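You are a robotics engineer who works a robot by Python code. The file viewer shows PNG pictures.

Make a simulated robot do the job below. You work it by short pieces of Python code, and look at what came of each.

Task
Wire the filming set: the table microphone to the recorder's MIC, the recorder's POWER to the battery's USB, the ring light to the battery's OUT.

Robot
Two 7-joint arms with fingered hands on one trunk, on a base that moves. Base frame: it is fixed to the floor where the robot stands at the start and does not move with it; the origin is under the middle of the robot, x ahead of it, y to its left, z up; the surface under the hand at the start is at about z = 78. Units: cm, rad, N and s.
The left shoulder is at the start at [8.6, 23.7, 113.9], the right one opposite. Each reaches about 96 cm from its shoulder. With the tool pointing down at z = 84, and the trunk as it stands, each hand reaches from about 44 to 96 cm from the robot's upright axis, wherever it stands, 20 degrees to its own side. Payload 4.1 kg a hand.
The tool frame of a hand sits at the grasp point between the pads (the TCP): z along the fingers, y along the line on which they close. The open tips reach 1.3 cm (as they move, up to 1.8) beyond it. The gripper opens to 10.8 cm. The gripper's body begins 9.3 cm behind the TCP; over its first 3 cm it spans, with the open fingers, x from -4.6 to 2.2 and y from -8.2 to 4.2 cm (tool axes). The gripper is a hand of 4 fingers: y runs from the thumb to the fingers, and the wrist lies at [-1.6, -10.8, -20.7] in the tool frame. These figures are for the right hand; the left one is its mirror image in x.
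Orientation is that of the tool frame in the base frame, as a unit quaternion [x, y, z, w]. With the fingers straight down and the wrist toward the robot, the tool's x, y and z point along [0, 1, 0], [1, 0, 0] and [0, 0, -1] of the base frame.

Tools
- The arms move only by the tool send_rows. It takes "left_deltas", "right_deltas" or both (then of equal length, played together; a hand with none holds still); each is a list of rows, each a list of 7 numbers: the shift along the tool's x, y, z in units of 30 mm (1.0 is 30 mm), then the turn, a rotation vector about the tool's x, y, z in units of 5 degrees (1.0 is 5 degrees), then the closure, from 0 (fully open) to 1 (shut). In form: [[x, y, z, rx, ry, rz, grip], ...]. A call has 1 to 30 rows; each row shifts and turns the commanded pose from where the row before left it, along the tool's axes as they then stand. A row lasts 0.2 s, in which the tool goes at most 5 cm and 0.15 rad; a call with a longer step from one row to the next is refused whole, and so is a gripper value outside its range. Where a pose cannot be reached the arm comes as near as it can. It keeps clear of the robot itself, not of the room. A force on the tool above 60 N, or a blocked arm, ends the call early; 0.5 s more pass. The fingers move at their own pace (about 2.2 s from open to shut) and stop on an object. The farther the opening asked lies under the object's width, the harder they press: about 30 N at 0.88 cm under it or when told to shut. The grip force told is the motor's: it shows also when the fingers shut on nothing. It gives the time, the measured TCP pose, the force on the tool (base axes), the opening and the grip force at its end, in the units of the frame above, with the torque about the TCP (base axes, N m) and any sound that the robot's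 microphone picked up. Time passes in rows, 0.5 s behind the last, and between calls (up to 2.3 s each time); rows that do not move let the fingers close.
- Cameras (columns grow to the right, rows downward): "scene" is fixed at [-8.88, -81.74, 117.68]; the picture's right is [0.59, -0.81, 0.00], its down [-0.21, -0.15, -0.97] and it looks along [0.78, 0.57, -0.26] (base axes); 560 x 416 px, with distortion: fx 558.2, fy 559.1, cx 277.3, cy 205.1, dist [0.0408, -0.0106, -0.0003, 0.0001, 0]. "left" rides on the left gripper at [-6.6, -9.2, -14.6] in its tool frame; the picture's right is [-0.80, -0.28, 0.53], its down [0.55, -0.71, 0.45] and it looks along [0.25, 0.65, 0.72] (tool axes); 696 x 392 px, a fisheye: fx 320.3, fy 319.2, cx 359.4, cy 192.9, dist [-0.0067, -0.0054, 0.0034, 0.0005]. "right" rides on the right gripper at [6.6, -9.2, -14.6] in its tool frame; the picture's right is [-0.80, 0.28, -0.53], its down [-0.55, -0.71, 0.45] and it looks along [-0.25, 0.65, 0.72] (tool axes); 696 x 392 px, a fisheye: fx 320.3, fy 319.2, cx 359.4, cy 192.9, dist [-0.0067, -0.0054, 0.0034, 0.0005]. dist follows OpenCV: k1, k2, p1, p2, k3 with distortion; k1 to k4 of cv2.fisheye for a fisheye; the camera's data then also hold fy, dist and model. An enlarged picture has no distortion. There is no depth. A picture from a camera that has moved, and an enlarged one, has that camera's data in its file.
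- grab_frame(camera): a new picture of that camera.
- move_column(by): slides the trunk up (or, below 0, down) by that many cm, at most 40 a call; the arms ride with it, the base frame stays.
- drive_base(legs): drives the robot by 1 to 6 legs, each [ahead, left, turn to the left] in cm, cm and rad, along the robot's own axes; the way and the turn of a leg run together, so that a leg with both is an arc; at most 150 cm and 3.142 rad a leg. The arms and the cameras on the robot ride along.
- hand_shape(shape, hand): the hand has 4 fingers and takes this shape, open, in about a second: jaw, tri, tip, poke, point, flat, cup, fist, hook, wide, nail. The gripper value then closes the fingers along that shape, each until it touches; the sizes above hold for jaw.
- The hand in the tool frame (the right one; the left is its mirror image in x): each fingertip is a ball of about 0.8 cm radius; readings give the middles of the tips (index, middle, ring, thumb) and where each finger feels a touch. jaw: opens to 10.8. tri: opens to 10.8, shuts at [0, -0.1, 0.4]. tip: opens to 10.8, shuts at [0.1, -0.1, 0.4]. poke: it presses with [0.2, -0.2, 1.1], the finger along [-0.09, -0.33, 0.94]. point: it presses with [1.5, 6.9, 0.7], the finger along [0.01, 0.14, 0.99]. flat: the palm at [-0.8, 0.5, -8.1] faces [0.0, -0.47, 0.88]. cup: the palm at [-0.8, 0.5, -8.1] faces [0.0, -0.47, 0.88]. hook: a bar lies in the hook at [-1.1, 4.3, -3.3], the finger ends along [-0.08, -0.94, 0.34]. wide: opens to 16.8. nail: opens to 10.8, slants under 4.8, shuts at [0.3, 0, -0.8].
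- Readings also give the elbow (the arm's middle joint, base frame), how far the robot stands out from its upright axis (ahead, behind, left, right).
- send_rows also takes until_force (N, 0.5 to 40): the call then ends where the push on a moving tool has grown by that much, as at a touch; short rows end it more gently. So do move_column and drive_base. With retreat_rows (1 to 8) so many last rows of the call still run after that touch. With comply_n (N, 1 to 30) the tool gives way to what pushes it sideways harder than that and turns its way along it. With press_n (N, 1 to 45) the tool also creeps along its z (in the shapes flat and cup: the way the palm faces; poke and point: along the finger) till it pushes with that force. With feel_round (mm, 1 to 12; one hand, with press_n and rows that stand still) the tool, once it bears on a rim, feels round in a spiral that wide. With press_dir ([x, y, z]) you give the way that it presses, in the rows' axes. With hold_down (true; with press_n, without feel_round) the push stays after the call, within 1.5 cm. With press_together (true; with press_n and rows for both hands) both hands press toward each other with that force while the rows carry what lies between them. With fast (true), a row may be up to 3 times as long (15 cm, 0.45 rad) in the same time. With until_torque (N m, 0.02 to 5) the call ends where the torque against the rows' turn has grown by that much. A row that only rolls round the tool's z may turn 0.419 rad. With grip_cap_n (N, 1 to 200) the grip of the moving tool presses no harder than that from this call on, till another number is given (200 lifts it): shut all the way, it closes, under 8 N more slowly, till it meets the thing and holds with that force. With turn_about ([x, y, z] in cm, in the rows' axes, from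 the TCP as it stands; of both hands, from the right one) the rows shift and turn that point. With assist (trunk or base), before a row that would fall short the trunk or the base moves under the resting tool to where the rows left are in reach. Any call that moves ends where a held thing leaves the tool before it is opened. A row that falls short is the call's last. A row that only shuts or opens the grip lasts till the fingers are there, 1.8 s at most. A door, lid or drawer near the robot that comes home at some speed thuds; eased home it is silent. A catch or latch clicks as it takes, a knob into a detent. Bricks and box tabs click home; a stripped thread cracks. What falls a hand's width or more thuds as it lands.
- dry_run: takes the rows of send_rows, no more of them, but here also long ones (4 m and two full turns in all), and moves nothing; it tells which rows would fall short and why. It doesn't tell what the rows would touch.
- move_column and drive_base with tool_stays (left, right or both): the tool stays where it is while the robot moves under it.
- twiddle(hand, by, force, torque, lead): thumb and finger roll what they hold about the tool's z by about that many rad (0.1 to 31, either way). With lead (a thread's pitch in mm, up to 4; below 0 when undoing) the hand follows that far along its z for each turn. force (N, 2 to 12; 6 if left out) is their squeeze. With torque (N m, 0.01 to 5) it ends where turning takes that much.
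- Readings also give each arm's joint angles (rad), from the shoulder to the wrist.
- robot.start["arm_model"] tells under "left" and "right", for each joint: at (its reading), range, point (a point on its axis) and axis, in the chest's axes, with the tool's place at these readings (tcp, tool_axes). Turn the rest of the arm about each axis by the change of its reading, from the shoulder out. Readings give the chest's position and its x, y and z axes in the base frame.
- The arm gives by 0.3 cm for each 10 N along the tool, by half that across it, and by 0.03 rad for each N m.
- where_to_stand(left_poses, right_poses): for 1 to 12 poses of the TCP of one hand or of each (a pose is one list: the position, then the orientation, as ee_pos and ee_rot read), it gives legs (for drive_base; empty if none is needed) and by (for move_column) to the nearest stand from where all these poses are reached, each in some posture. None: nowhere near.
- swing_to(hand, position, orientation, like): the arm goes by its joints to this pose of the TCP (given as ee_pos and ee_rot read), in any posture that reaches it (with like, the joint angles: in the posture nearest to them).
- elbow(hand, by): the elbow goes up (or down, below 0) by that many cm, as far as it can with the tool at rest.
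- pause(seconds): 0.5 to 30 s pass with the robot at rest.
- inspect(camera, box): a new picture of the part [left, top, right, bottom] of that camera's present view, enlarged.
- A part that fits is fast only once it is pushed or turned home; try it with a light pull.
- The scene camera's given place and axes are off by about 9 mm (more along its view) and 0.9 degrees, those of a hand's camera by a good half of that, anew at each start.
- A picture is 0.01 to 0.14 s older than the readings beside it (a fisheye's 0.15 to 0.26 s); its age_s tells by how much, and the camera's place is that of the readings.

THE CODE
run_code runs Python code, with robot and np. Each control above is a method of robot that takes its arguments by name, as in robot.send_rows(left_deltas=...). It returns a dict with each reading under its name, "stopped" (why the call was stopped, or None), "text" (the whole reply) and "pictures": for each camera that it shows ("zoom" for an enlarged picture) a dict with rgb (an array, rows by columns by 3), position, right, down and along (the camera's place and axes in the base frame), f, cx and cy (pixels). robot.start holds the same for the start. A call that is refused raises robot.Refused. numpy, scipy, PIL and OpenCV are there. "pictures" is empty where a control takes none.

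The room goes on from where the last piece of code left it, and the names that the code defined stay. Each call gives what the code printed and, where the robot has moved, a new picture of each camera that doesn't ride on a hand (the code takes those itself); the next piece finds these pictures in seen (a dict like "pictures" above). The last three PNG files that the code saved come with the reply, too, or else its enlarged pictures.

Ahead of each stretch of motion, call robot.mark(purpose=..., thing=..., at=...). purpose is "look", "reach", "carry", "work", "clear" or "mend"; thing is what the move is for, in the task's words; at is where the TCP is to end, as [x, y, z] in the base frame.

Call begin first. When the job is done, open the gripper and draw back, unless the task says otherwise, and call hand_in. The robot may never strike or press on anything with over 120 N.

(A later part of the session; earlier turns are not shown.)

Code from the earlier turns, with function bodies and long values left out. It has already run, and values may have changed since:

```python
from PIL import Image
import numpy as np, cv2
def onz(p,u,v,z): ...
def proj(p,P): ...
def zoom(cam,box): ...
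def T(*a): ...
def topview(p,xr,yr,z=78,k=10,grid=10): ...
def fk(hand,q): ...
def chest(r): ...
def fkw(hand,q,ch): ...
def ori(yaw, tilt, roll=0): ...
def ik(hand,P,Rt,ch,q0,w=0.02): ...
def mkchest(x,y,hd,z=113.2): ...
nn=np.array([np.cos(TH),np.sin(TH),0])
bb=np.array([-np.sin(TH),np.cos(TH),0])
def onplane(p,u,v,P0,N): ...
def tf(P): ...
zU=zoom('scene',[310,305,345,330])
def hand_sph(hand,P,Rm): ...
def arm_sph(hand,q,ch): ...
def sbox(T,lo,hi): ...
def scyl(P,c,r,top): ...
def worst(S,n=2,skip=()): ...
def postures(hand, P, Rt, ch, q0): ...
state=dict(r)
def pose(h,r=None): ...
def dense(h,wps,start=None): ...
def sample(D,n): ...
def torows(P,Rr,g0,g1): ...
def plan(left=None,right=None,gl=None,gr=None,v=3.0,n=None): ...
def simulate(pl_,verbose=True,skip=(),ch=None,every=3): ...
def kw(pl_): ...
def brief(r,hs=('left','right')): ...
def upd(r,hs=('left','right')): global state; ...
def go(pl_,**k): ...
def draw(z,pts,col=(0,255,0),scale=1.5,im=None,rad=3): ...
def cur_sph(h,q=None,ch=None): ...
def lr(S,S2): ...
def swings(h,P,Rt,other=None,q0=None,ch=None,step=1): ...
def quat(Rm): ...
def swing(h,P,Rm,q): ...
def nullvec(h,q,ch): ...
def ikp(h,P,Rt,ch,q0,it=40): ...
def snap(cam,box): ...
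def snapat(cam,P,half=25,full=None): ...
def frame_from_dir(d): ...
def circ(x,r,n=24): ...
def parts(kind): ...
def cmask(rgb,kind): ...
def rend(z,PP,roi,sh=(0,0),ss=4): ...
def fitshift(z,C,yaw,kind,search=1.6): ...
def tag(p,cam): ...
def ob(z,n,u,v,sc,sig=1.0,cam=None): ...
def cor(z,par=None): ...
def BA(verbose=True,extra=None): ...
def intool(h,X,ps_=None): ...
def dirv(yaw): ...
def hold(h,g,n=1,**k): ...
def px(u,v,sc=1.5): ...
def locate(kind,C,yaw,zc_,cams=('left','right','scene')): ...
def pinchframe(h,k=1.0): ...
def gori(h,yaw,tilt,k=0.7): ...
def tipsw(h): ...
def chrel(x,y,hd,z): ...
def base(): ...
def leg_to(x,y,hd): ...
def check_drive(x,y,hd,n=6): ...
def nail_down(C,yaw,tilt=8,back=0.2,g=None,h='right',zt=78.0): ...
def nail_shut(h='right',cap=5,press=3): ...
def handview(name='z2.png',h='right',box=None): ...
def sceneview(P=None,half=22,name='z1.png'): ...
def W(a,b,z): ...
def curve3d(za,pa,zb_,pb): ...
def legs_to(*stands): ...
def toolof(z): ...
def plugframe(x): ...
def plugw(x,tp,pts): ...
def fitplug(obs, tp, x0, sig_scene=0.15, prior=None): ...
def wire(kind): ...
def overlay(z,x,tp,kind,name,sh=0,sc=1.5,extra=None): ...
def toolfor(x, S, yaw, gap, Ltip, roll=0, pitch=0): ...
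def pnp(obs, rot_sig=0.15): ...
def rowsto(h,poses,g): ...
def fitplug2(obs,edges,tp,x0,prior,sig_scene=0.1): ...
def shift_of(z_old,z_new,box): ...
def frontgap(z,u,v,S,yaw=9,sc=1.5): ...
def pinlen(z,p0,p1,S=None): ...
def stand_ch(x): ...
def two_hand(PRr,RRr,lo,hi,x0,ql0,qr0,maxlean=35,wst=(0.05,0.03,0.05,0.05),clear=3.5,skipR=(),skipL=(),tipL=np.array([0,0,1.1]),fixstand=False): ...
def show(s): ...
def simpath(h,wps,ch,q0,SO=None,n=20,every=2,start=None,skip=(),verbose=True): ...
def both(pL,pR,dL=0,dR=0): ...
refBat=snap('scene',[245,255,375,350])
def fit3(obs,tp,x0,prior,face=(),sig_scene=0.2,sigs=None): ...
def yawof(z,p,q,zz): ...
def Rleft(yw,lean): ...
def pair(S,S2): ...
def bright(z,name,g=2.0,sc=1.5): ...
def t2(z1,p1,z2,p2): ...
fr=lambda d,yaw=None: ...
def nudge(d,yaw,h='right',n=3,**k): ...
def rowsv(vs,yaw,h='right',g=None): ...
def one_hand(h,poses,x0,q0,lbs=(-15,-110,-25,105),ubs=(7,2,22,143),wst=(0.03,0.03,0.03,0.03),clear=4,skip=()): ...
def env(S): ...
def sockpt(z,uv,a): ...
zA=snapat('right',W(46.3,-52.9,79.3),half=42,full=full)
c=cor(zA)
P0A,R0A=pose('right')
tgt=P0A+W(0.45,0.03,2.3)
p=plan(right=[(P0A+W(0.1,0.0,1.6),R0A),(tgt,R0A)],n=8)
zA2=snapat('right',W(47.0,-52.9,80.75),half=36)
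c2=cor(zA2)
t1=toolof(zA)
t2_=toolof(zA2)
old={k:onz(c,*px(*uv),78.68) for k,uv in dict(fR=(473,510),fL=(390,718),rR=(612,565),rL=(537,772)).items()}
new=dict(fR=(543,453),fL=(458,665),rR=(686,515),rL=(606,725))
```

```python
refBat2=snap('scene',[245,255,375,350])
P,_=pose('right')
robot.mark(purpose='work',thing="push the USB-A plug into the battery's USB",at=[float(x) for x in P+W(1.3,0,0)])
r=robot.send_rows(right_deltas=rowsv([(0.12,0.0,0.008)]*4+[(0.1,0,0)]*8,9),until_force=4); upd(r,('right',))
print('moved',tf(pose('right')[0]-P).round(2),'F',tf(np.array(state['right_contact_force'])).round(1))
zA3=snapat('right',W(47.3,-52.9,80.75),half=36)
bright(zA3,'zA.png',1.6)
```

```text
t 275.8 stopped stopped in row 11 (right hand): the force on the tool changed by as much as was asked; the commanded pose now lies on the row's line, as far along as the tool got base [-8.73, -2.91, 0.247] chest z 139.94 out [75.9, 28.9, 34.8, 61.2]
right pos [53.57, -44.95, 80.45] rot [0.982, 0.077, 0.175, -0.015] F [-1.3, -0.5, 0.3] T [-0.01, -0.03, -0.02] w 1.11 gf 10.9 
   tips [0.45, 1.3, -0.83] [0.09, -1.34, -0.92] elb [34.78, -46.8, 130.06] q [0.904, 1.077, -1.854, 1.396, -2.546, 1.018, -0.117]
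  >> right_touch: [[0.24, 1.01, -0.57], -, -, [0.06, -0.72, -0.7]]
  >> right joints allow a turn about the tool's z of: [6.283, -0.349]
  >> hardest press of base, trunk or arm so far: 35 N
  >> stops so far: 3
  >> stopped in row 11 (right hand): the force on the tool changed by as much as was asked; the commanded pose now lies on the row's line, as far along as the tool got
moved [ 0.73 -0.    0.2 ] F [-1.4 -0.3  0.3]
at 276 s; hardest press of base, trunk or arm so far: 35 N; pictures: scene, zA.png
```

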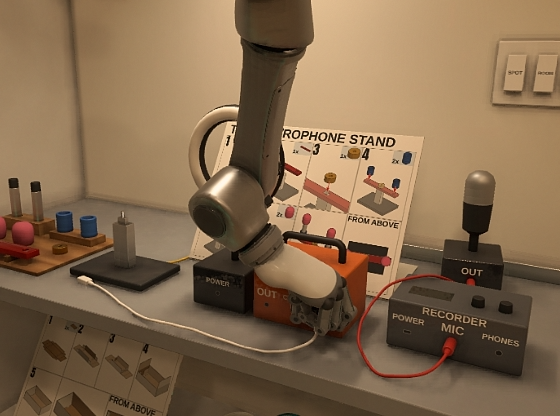

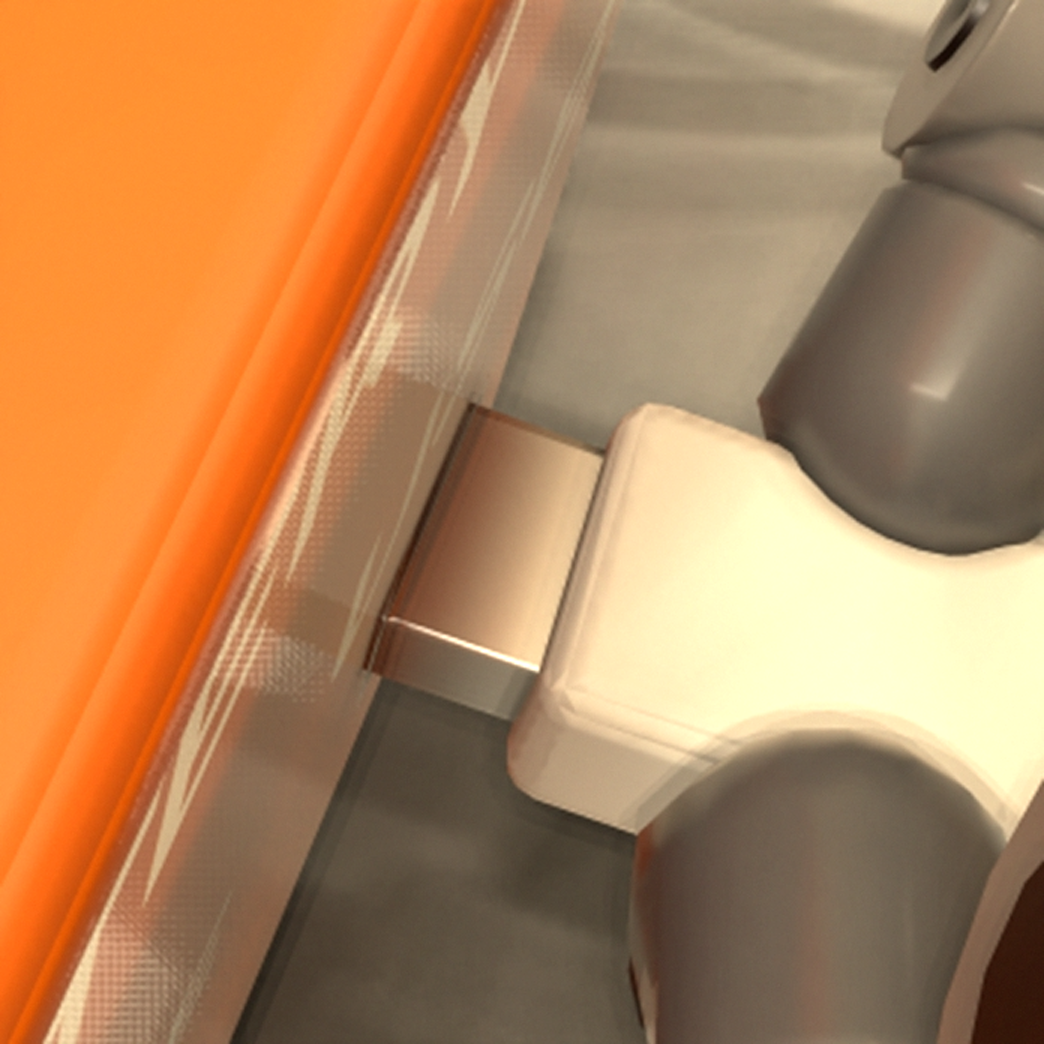

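```python
c3=cor(zA3)
for zt in (80.9,81.0,81.1):
    pts={k:tf(onz(c3,*px(*uv),zt)) for k,uv in dict(fR=(478,407),fL=(390,617),rR=(605,452),rL=(538,668)).items()}
    print(zt,{k:v.round(2) for k,v in pts.items()})
    ax=(pts['fR']+pts['fL']-pts['rR']-pts['rL'])/2; cr=pts['rL']-pts['rR']; cf=pts['fL']-pts['fR']
    print(' axis yaw rel',np.degrees(np.arctan2(ax[1],ax[0])).round(1),'len',np.linalg.norm(ax).round(2),'cross yaw rear',(np.degrees(np.arctan2(cr[1],cr[0]))-90).round(1),'front',(np.degrees(np.arctan2(cf[1],cf[0]))-90).round(1),'w',np.linalg.norm(cr).round(3))
print('body edge',yawof(zA3,(750,745),(575,690),81.15),yawof(zA3,(650,835),(530,797),80.4))
zA4=snapat('right',W(47.7,-52.7,80.75),half=20)
bright(zA4,'zA.png',1.6)
zS=snap('scene',[300,295,360,355]); bright(zS,'zS.png',1.5)
print(shift_of(refBat2,snap('scene',[245,255,375,350]),(20,100,150,300)))
```

```text
80.9 {'fR': array([ 47.95, -53.59,  80.9 ]), 'fL': array([ 47.96, -52.42,  80.9 ]), 'rR': array([ 47.33, -53.6 ,  80.9 ]), 'rL': array([ 47.27, -52.45,  80.9 ])}
 axis yaw rel 2.0 len 0.66 cross yaw rear 3.4 front -0.1 w 1.16
81.0 {'fR': array([ 47.95, -53.52,  81.  ]), 'fL': array([ 47.95, -52.37,  81.  ]), 'rR': array([ 47.33, -53.54,  81.  ]), 'rL': array([ 47.27, -52.39,  81.  ])}
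 axis yaw rel 2.0 len 0.65 cross yaw rear 3.4 front -0.1 w 1.153
81.1 {'fR': array([ 47.94, -53.46,  81.1 ]), 'fL': array([ 47.95, -52.31,  81.1 ]), 'rR': array([ 47.33, -53.48,  81.1 ]), 'rL': array([ 47.27, -52.34,  81.1 ])}
 axis yaw rel 2.0 len 0.65 cross yaw rear 3.4 front -0.1 w 1.145
body edge 13.2 13.0
(np.int64(0), np.int64(0), 0.91)
at 276 s; hardest press of base, trunk or arm so far: 35 N; pictures: zA.png, zS.png
```

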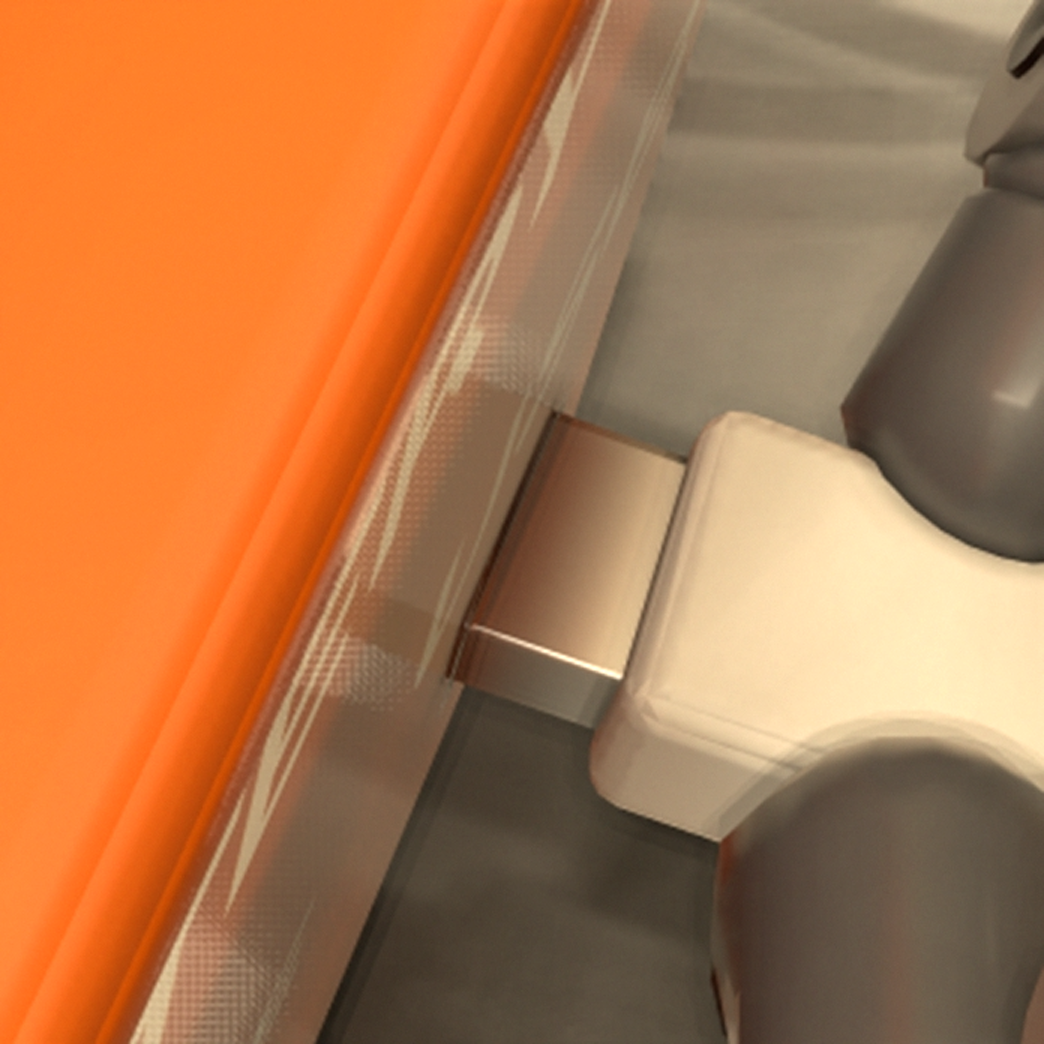

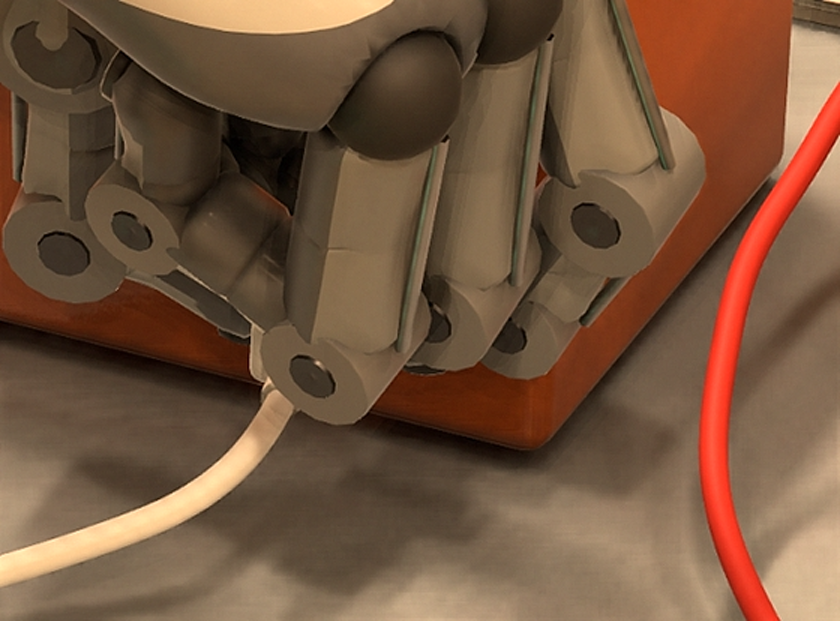

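```python
P,Rm=pose('right'); tp=toolof(zA3)
tipT=tp[1].T@(W(48.0,-52.94,80.78)-tp[0]); print(tipT)
rv=Rm.T@np.array([0,0,-3.0])/5/3
rows=[[0,0,0,*map(float,rv),1.0]]*3+[[0,0,0,0,0,0,1.0]]*5
r=robot.send_rows(right_deltas=rows,turn_about=[float(x) for x in tipT],press_n=8,press_dir=[float(x) for x in Rm.T@dirv(9)],grip_cap_n=14); upd(r,('right',))
print('moved',tf(pose('right')[0]-P).round(2),'F',tf(np.array(state['right_contact_force'])).round(1))
zA3=snapat('right',W(47.3,-52.9,80.75),half=36)
bright(zA3,'zA.png',1.6)
print(shift_of(refBat2,snap('scene',[245,255,375,350]),(20,100,150,300)))
```

```text
[2.13 0.15 0.39]
t 277.9 stopped None base [-8.74, -2.91, 0.247] chest z 139.95 out [75.8, 28.9, 34.8, 61.0]
right pos [53.71, -44.79, 80.34] rot [0.984, 0.048, 0.172, -0.009] F [-8.9, -1.0, 0.2] T [-0.05, -0.06, -0.01] w 1.04 gf 13.8 
   tips [0.19, 1.32, -0.75] [0.09, -1.34, -0.92] elb [34.92, -46.35, 129.57] q [0.906, 1.061, -1.838, 1.365, -2.491, 1.038, -0.124]
  >> left_mean force: [-0.03, -0.02, -0.12]
  >> right_mean force: [-7.35, -0.59, 0.24]
  >> right_touch: [[-0.01, 0.87, -0.42], -, -, [-0.18, -0.83, -0.61]]
  >> right joints allow a turn about the tool's z of: [6.283, -0.524]
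  >> hardest press of base, trunk or arm so far: 35 N
  >> stops so far: 3
moved [ 0.16  0.14 -0.11] F [-8.9  0.4  0.2]
(np.int64(0), np.int64(0), 0.86)
at 278 s; hardest press of base, trunk or arm so far: 35 N; pictures: scene, zA.png
```

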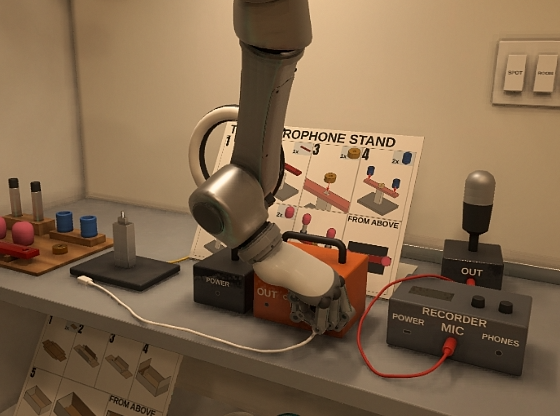

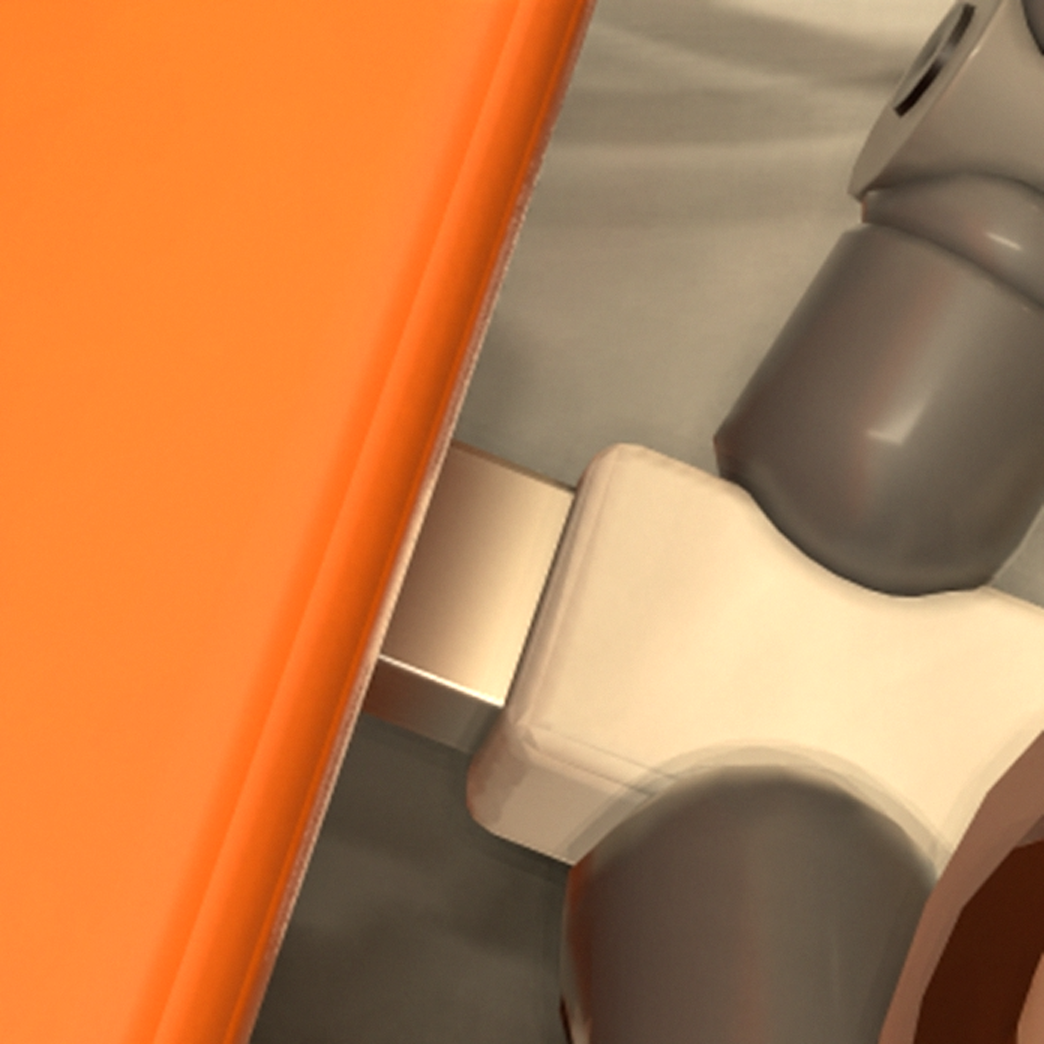

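```python
pics={k:v for k,v in globals().items() if isinstance(v,dict) and 'rgb' in v}
S=W(48.0,-52.85,80.75); out=[]
for k,v in pics.items():
    try:
        uv=proj(v,S)[0]; H_,W_=v['rgb'].shape[:2]
        if 0<uv[0]<W_ and 0<uv[1]<H_:
            d=S-np.array(v['position']); 
            if d@np.array(v['along'])<0: continue
            pc=np.linalg.norm(proj(v,S+bb)[0]-uv); ang=np.degrees(np.arcsin(d@nn/np.linalg.norm(d)))
            out.append((round(pc*max(0,np.sin(np.radians(ang))),1),k,round(pc,1),round(ang),uv.round(0)))
    except Exception as e: pass
for o in sorted(out,key=lambda t:-t[0])[:25]: print(o)
print(list(pics))
```

```text
(np.float64(86.1), 'zU', np.float64(102.8), 57, array([391., 263.]))
(np.float64(38.1), 'zS', np.float64(45.5), 57, array([312., 180.]))
(np.float64(23.7), 'refBat', np.float64(28.3), 57, array([386., 287.]))
(np.float64(23.7), 'refBat2', np.float64(28.3), 57, array([386., 287.]))
(np.float64(19.4), 'zA', np.float64(138.7), 8, array([140., 129.]))
(np.float64(18.3), 'c', np.float64(143.4), 7, array([148., 184.]))
(np.float64(16.2), 'z1', np.float64(19.4), 57, array([441., 284.]))
(np.float64(16.2), 'z1t', np.float64(19.4), 57, array([441., 284.]))
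(np.float64(15.9), 'z1c', np.float64(19.0), 57, array([417., 284.]))
(np.float64(12.8), 'zA2', np.float64(132.2), 6, array([223., 296.]))
(np.float64(11.6), 'c2', np.float64(136.3), 5, array([231., 350.]))
(np.float64(10.6), 'hA', np.float64(75.5), 8, array([222., 237.]))
(np.float64(8.6), 'z_', np.float64(10.3), 57, array([427., 264.]))
(np.float64(7.3), 'zA4', np.float64(132.0), 3, array([318., 317.]))
(np.float64(5.9), 'c3', np.float64(136.1), 2, array([273., 367.]))
(np.float64(5.5), 'ps', np.float64(6.6), 57, array([335., 321.]))
(np.float64(5.4), 'Sc', np.float64(6.4), 57, array([326., 319.]))
(np.float64(2.4), 'full', np.float64(17.0), 8, array([310., 208.]))
(np.float64(1.7), 'zA3', np.float64(131.0), 1, array([258., 315.]))
(np.float64(0.9), 'zf', np.float64(8.3), 6, array([121., 346.]))
(np.float64(0.9), 'zft', np.float64(8.3), 6, array([121., 346.]))
(np.float64(0.5), 'pr', np.float64(4.7), 6, array([400., 371.]))
(np.float64(0.5), 'R2', np.float64(4.7), 6, array([400., 371.]))
(np.float64(0.4), 'R3', np.float64(4.4), 5, array([370., 372.]))
(np.float64(0.4), 'dR2', np.float64(29.3), 1, array([265., 614.]))
['L', 'pr', 'ps', 'z1', 'z2', 'z3', 'z', 'za', 'zb', 'zc', 'v', 'zd', 'ze', 'zf', 'zg', 'zA', 'zC', 'zU', 'zP', 'c', 'L1', 'L2', 'R2', 'zs', 'L3', 'R3', 'cS1', 'cR1', 'cL1', 'R4', 'cR2', 'cS2', 'cR3', 'cS', 'cR', 'cL', 'Lf', 'cRb', 'cLb', 'cSb', 'Rf', 'zs1', 'Sc', 'z2c', 'z1c', 'zr1', 'zr2', 'zs2', 'Rc', 'zq', 'hA', 'hS', 'dR1', 'dR2', 'dS1', 'dS2', 'z1t', 'z2t', 'zft', 'zr3', 'eR1', 'zr4', 'tS', 'eR2', 'eR3', 'zr5', 'zr5b', 'dS2n', 'hS0', 'zr', 'g', 'zr6', 'zq2', 'dS3', 'z_', 'zr7', 'zr8', 'zm', 'zl', 'refRec', 'refBat', 'refMic', 'hF', 'lA', 'zB', 'hB', 'hM', 'lM', 'cl', 'lB', 'lD', 'zD', 'zW', 'gl_', 'gr_', 'zLamp', 'z2_', 'z3_', 'lW', 'cA', 'cL_', 'zc1',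 'hc1', 'full', 'zS', 'zA2', 'c2', 'refBat2', 'zA3', 'c3', 'zA4']
at 278 s; hardest press of base, trunk or arm so far: 35 N; pictures: none, as the robot has not moved
```

```python
im=np.asarray(zU['rgb']); print(im.shape)
crop=im[263-130:263+130,391-160:391+160]
Image.fromarray(cv2.resize(np.clip(crop*2.2,0,255).astype(np.uint8),None,fx=3,fy=3,interpolation=cv2.INTER_CUBIC)).save('o1.png')
ims=[cv2.resize(np.clip(np.asarray(globals()[k]['rgb'])*1.5,0,255).astype(np.uint8),(520,520)) for k in ('lA','cA','zc1','hc1','zW','lW')]
Image.fromarray(np.vstack([np.hstack(ims[:3]),np.hstack(ims[3:])])).save('o2.png')
```

```text
(414, 560, 3)
at 278 s; hardest press of base, trunk or arm so far: 35 N; pictures: o1.png, o2.png
```

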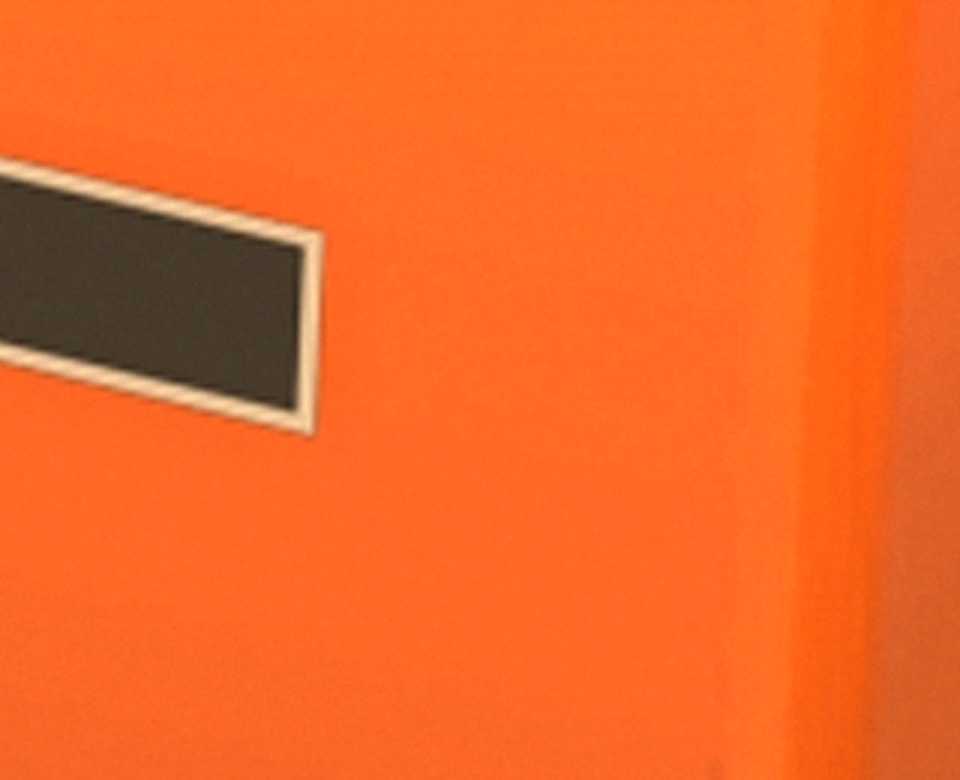

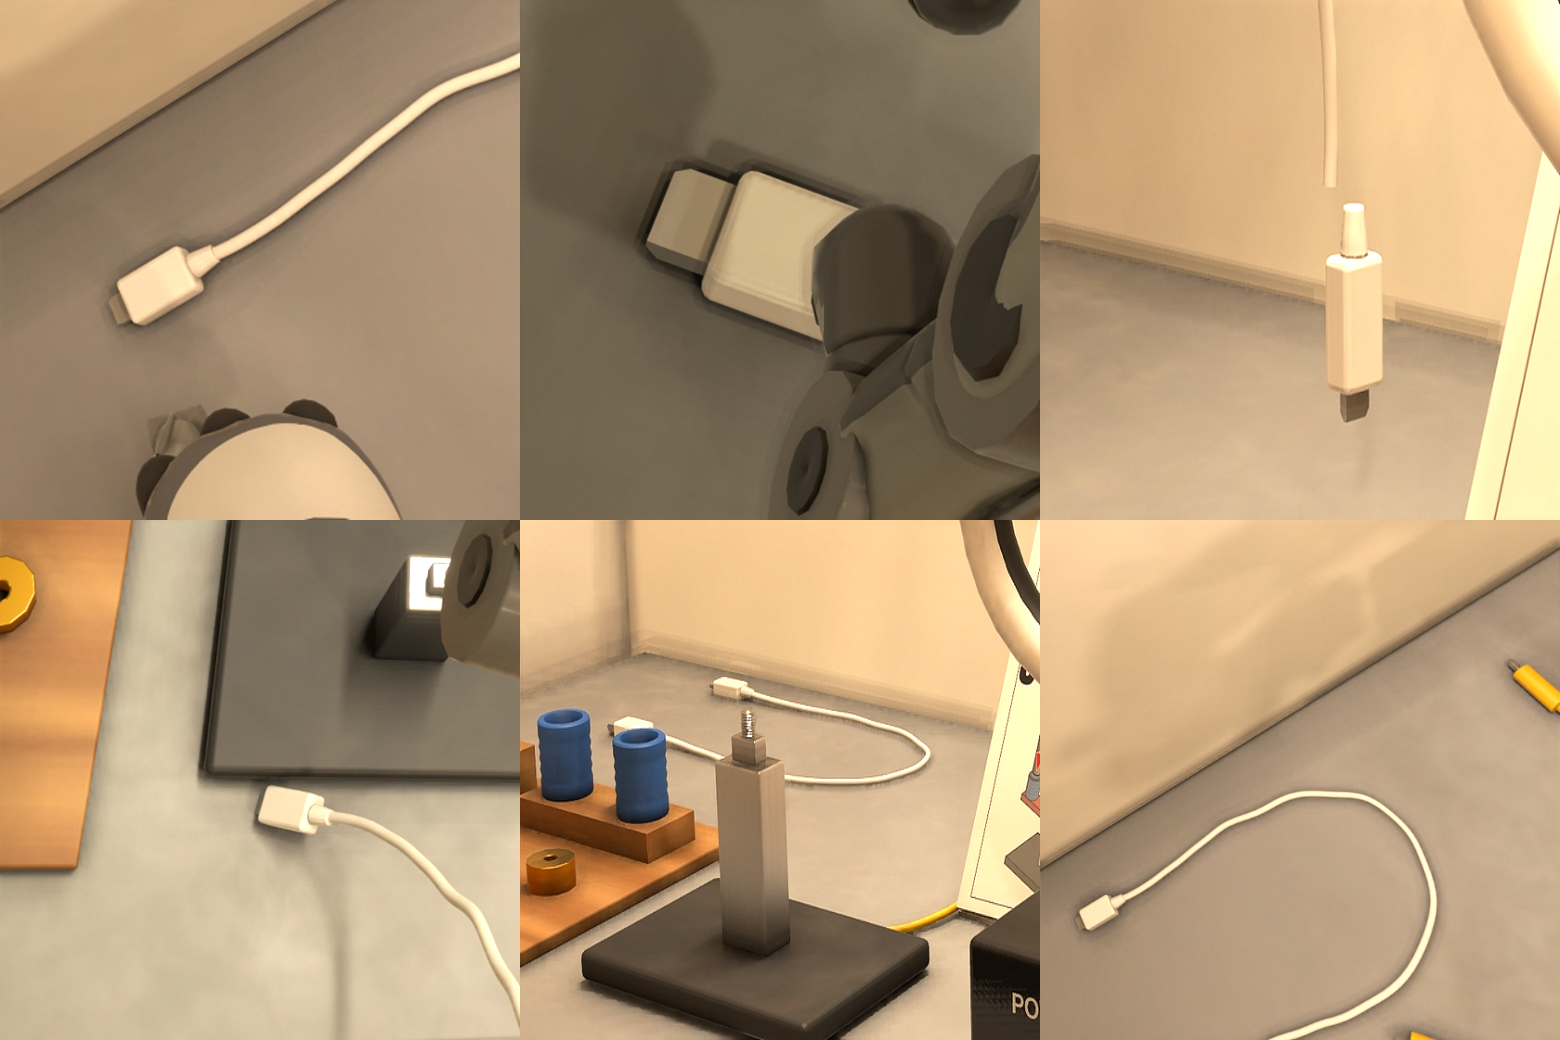

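```python
P,Rm=pose('right')
r=robot.send_rows(right_deltas=rowsv([(0.1,0,0)]*7,9),until_force=10,grip_cap_n=18); upd(r,('right',))
print('moved',tf(pose('right')[0]-P).round(2),'F',tf(np.array(state['right_contact_force'])).round(1))
zA3=snapat('right',W(47.3,-52.9,80.75),half=36)
bright(zA3,'zA.png',1.6)
print(shift_of(refBat2,snap('scene',[245,255,375,350]),(20,100,150,300)))
```

```text
t 279.8 stopped None base [-8.74, -2.91, 0.247] chest z 140.06 out [75.8, 28.9, 34.8, 61.0]
right pos [54.17, -44.75, 80.39] rot [0.984, 0.049, 0.172, -0.01] F [-12.1, -1.6, -0.4] T [-0.02, -0.08, 0.0] w 1.11 gf 18.0 
   tips [0.19, 1.32, -0.75] [0.09, -1.34, -0.92] elb [35.38, -46.01, 129.59] q [0.908, 1.054, -1.834, 1.346, -2.48, 1.031, -0.14]
  >> right_touch: [[0.21, 0.89, -0.46], -, -, [0.12, -0.86, -0.66]]
  >> right joints allow a turn about the tool's z of: [6.283, -0.524]
  >> hardest press of base, trunk or arm so far: 35 N
  >> stops so far: 3
moved [ 0.46 -0.03  0.05] F [-12.2   0.3  -0.4]
(np.int64(0), np.int64(0), 0.78)
at 280 s; hardest press of base, trunk or arm so far: 35 N; pictures: scene, zA.png
```

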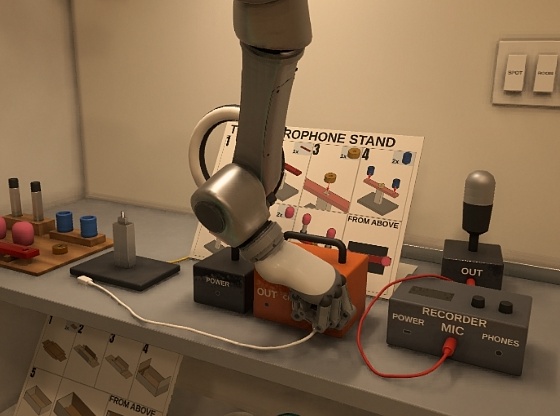

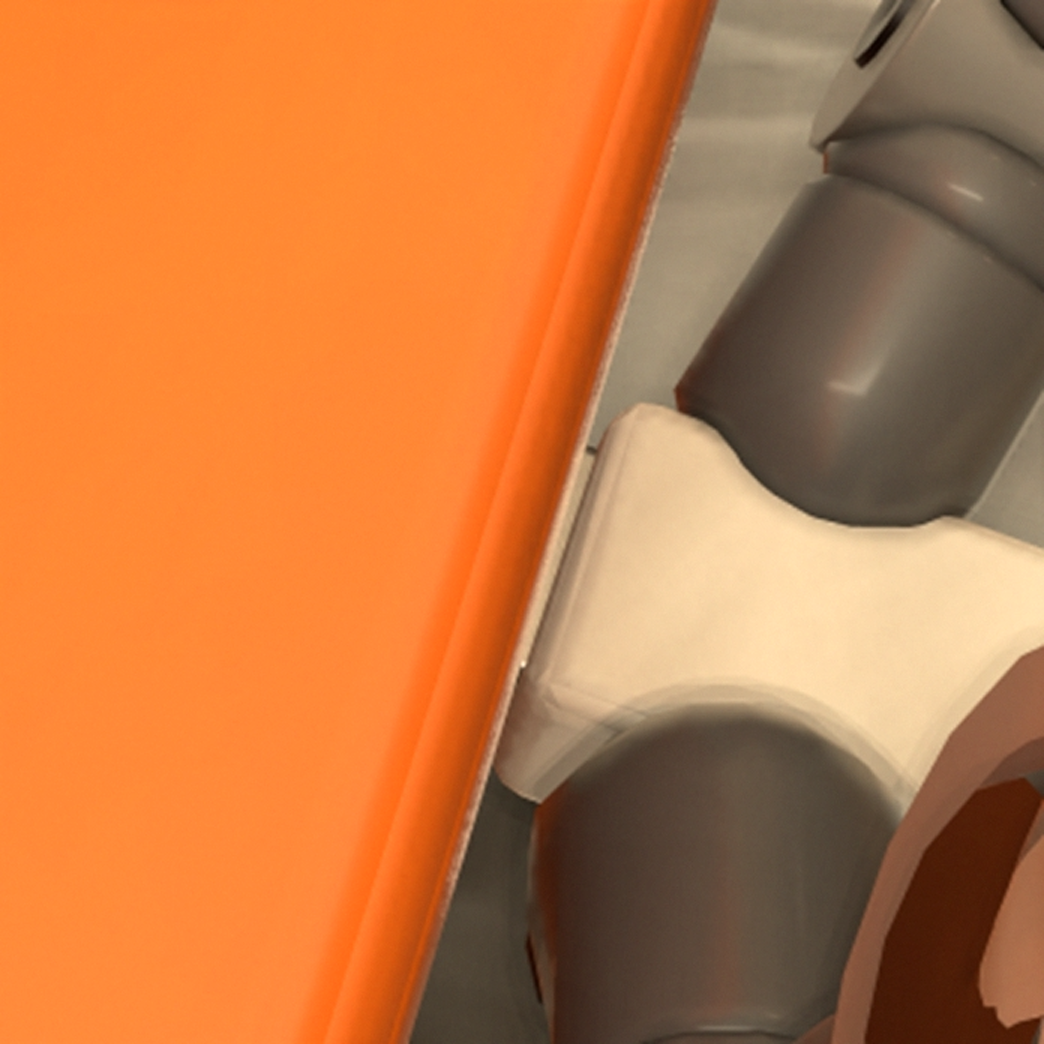

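```python
def gapinfo(z,edge,junc):
    c_=cor(z); e=[tf(onz(c_,*px(*uv),87.3)) for uv in edge]; j=[tf(onz(c_,*px(*uv),81.0)) for uv in junc]
    print('cam',tf(c_['position']).round(2),'edge',np.round(e,2).tolist(),'junc',np.round(j,2).tolist(),'gap',(np.mean(e,0)[0]-np.mean(j,0)[0]).round(2))
gapinfo(zA4,[(590,0),(135,1040)],[(687,462),(622,677)])
gapinfo(zA3,[(716,0),(408,1040)],[(598,452),(525,665)])
print(state['text'])
```

```text
cam [ 47.23 -44.04  96.31] edge [[48.04, -50.97, 87.3], [48.01, -47.61, 87.3]] junc [[47.33, -53.53, 81.0], [47.26, -52.39, 81.0]] gap 0.73
cam [ 48.27 -44.01  96.35] edge [[47.75, -51.25, 87.3], [47.75, -47.89, 87.3]] junc [[47.32, -53.55, 81.0], [47.37, -52.39, 81.0]] gap 0.41
time: 279.8
left_ee_pos: [61.83, 10.21, 154.26]
left_ee_rot: [0.68, 0.728, 0.071, 0.047]
left_contact_force: [0.2, 1.0, -0.4]
left_torque: [0.01, 0.02, 0.02]
left_width: 0.05
left_finger_force: 0.0
left_shape: poke
left_fingertips: [[-0.22, 0.15, 0.46], [0.99, -0.37, -5.09], [2.62, -0.7, -5.98], [-0.63, -0.3, -4.45]]
left_joint angles: [2.087, 0.681, -1.398, 1.489, 1.4, -1.311, 1.148]
left_elbow: [23.84, 33.95, 164.15]
right_ee_pos: [54.17, -44.75, 80.39]
right_ee_rot: [0.984, 0.049, 0.172, -0.01]
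right_contact_force: [-12.1, -1.6, -0.4]
right_torque: [-0.02, -0.08, 0.0]
right_width: 1.11
right_finger_force: 18.0
right_shape: nail
right_fingertips: [[0.19, 1.32, -0.75], [-0.93, -0.2, -6.31], [-2.73, -0.48, -7.1], [0.09, -1.34, -0.92]]
right_touch: [[0.21, 0.89, -0.46], -, -, [0.12, -0.86, -0.66]]
right_joint angles: [0.908, 1.054, -1.834, 1.346, -2.48, 1.031, -0.14]
right_elbow: [35.38, -46.01, 129.59]
right joints allow a turn about the tool's z of: [6.283, -0.524]
trunk travel left (down, up): [-90.6, 3.4]
robot x, y, heading: [-8.74, -2.91, 0.247]
stands out: [75.8, 28.9, 34.8, 61.0]
chest position: [-8.1, -3.45, 140.06]
chest axes: [[0.9696, 0.2446, -0.0027], [-0.2446, 0.9696, 0.0015], [0.003, -0.0008, 1.0]]
hardest press of base, trunk or arm so far: 35 N
stops so far: 3
at 280 s; hardest press of base, trunk or arm so far: 35 N; pictures: none, as the robot has not moved
```

```python
P,Rm=pose('right')
r=robot.send_rows(right_deltas=rowsv([(0,0,0)]*5+[(0.08,0,0)]*7,9),until_force=12,grip_cap_n=32); upd(r,('right',))
print('moved',tf(pose('right')[0]-P).round(2),'F',tf(np.array(state['right_contact_force'])).round(1))
zA3=snapat('right',W(47.3,-52.9,80.75),half=36)
bright(zA3,'zA.png',1.6)
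print(shift_of(refBat2,snap('scene',[245,255,375,350]),(20,100,150,300)))
```

```text
t 282.7 stopped None base [-8.74, -2.91, 0.247] chest z 140.06 out [75.8, 28.9, 34.7, 61.1]
right pos [54.76, -44.77, 80.37] rot [0.984, 0.049, 0.172, -0.011] F [-12.4, -2.8, -1.1] T [0.01, -0.07, 0.03] w 1.05 gf 29.6 
   tips [0.19, 1.32, -0.75] [0.25, -1.19, -0.93] elb [35.32, -46.12, 129.42] q [0.909, 1.047, -1.831, 1.325, -2.47, 1.023, -0.155]
  >> right_touch: [[0.21, 1.0, -0.55], -, -, [0.17, -0.77, -0.62]]
  >> right joints allow a turn about the tool's z of: [6.283, -0.524]
  >> heard: snap
  >> hardest press of base, trunk or arm so far: 35 N
  >> stops so far: 3
moved [ 0.58 -0.11 -0.02] F [-12.7  -0.8  -1.1]
(np.int64(3), np.int64(-45), 0.72)
at 283 s; hardest press of base, trunk or arm so far: 35 N; pictures: scene, zA.png
```

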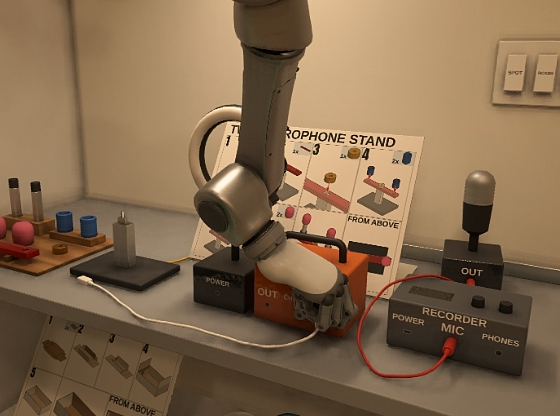

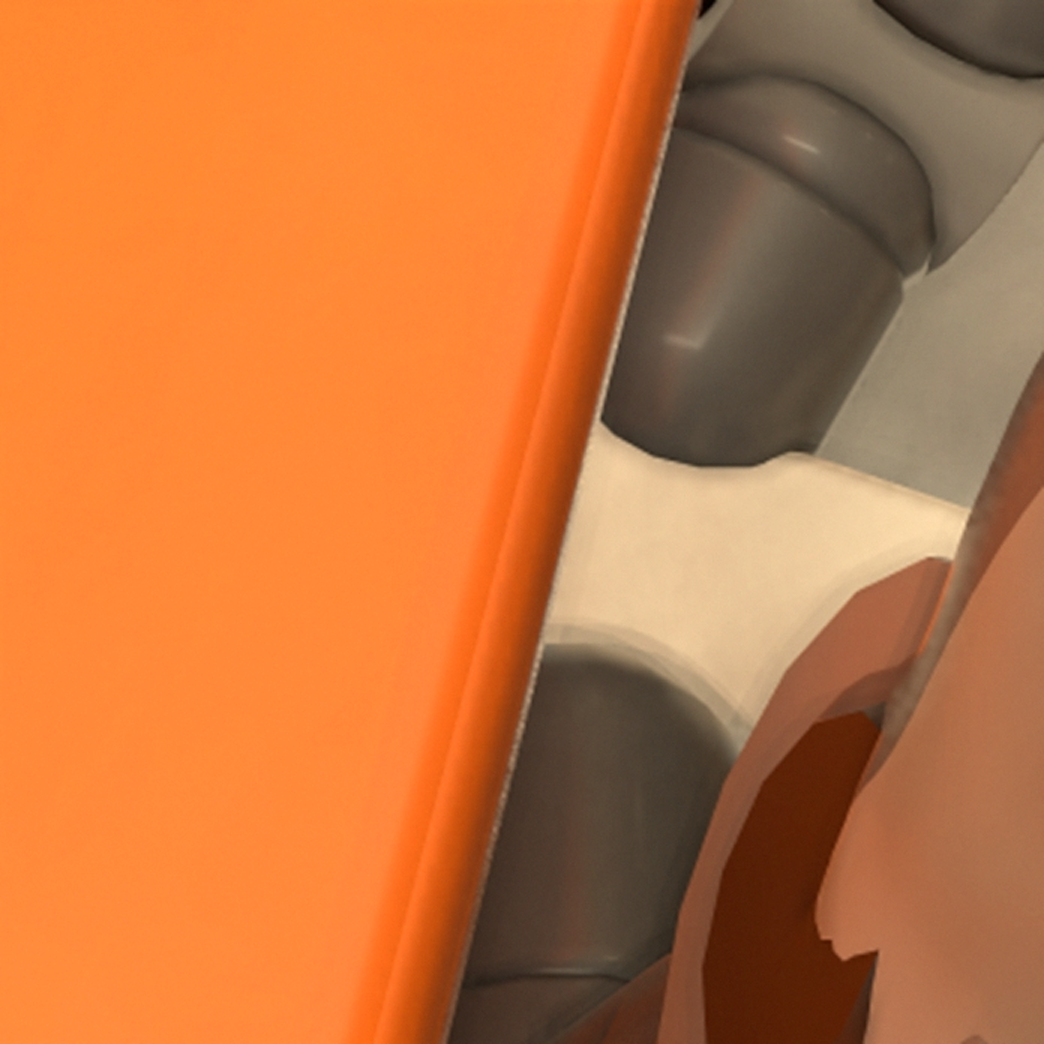

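```python
P,Rm=pose('right')
robot.mark(purpose='work',thing="light pull on the USB-A plug in the battery's USB",at=[float(x) for x in P+W(-0.3,0,0)])
r=robot.send_rows(right_deltas=rowsv([(-0.1,0.008,0)]*6+[(0,0,0)]*2,9),until_force=17); upd(r,('right',))
print('moved',tf(pose('right')[0]-P).round(2),'F',tf(np.array(state['right_contact_force'])).round(1))
zA3=snapat('right',W(47.3,-52.9,80.75),half=36)
bright(zA3,'zA.png',1.6)
nb=snap('scene',[245,255,375,350])
Image.fromarray(np.vstack([np.asarray(refBat['rgb']),np.asarray(nb['rgb'])])).save('o1.png')
print(shift_of(refBat,nb,(470,20,545,120)),shift_of(refBat,nb,(30,130,140,200)))
```

```text
t 284.8 stopped None base [-8.73, -2.91, 0.247] chest z 139.92 out [75.9, 28.9, 34.8, 61.1]
right pos [54.74, -44.76, 80.38] rot [0.983, 0.049, 0.174, -0.011] F [-1.3, -2.0, -1.8] T [0.01, -0.03, 0.01] w 1.05 gf 29.8 
   tips [0.36, 1.28, -0.81] [0.25, -1.19, -0.93] elb [35.23, -45.88, 129.51] q [0.909, 1.052, -1.831, 1.339, -2.48, 1.028, -0.145]
  >> left_mean force: [0.16, -0.27, -0.13]
  >> right_mean force: [-1.23, -2.44, -1.27]
  >> right_touch: [[0.28, 0.99, -0.52], -, -, [0.17, -0.66, -0.61]]
  >> right joints allow a turn about the tool's z of: [6.283, -0.524]
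  >> hardest press of base, trunk or arm so far: 35 N
  >> stops so far: 3
moved [-0.02  0.01  0.01] F [-1.6 -1.8 -1.8]
(np.int64(0), np.int64(0), 0.99) (np.int64(2), np.int64(0), 0.9)
at 285 s; hardest press of base, trunk or arm so far: 35 N; pictures: scene, zA.png, o1.png
```

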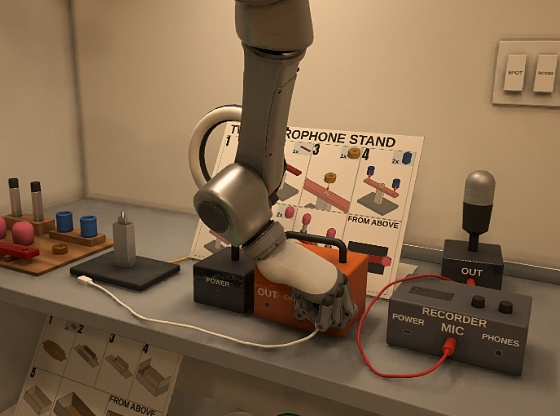

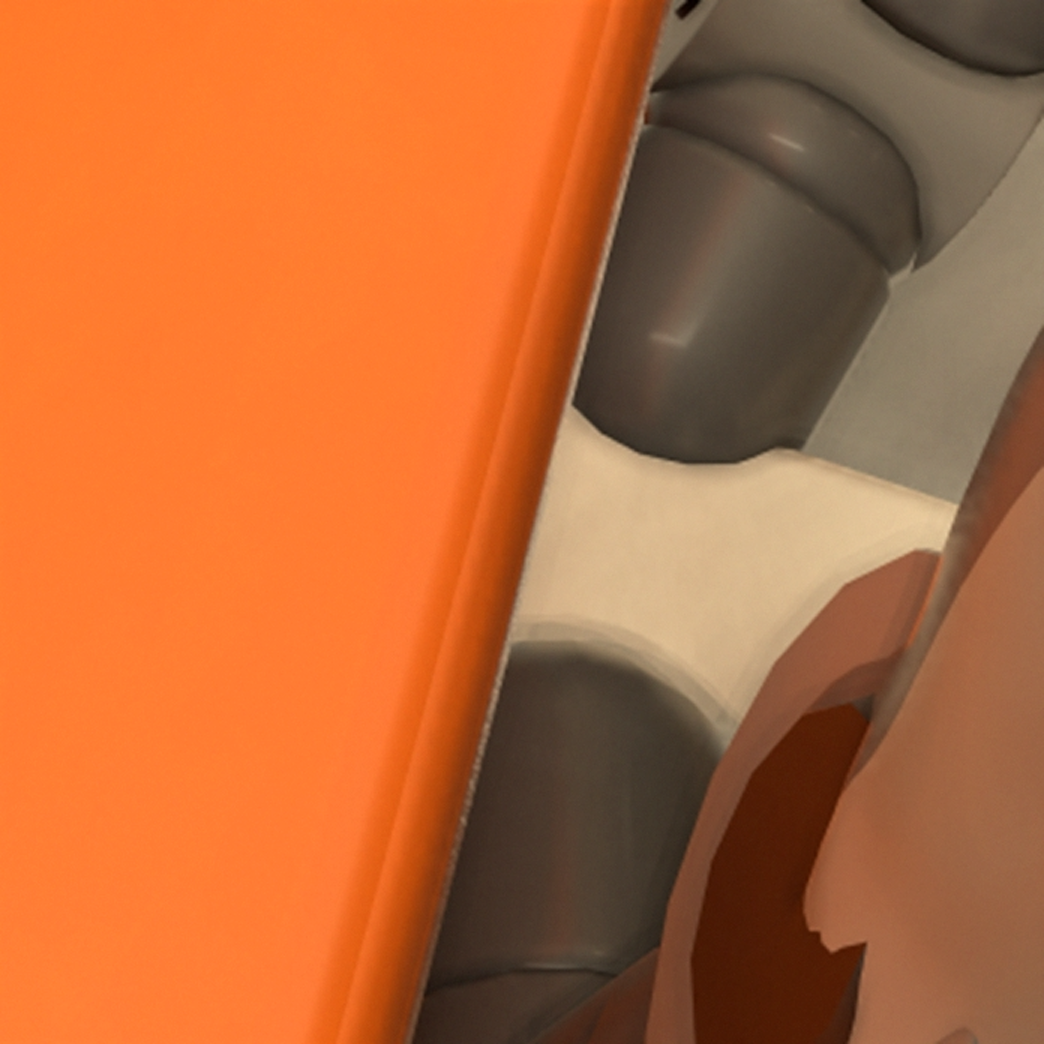

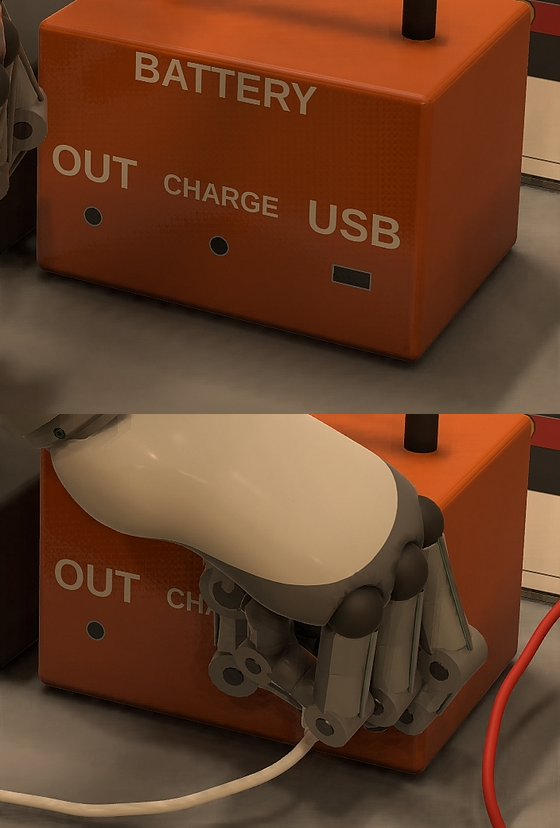

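```python
P,Rm=pose('right')
r=robot.send_rows(right_deltas=rowsv([(-0.08,-0.02,-0.012)]*4+[(0,0,0)]*2,9),until_force=7); upd(r,('right',))
print('moved',tf(pose('right')[0]-P).round(2),'F',tf(np.array(state['right_contact_force'])).round(1))
zA3=snapat('right',W(47.3,-52.9,80.75),half=36)
bright(zA3,'zA.png',1.6)
```

```text
t 286.5 stopped None base [-8.73, -2.91, 0.247] chest z 139.97 out [75.9, 28.9, 34.8, 61.1]
right pos [54.52, -44.72, 80.33] rot [0.983, 0.05, 0.174, -0.011] F [4.7, -0.7, -0.2] T [-0.01, 0.03, 0.02] w 0.99 gf 30.6 
   tips [0.36, 1.28, -0.81] [0.25, -1.19, -0.93] elb [35.3, -46.19, 129.73] q [0.906, 1.054, -1.831, 1.342, -2.484, 1.026, -0.141]
  >> left_mean force: [-0.3, -0.01, 0.06]
  >> right_mean force: [4.14, -0.21, 0.05]
  >> right_touch: [[0.32, 0.98, -0.53], -, -, [0.18, -0.67, -0.59]]
  >> right joints allow a turn about the tool's z of: [6.283, -0.524]
  >> hardest press of base, trunk or arm so far: 35 N
  >> stops so far: 3
moved [-0.21  0.07 -0.05] F [ 4.5 -1.4 -0.2]
at 286 s; hardest press of base, trunk or arm so far: 35 N; pictures: scene, zA.png
```

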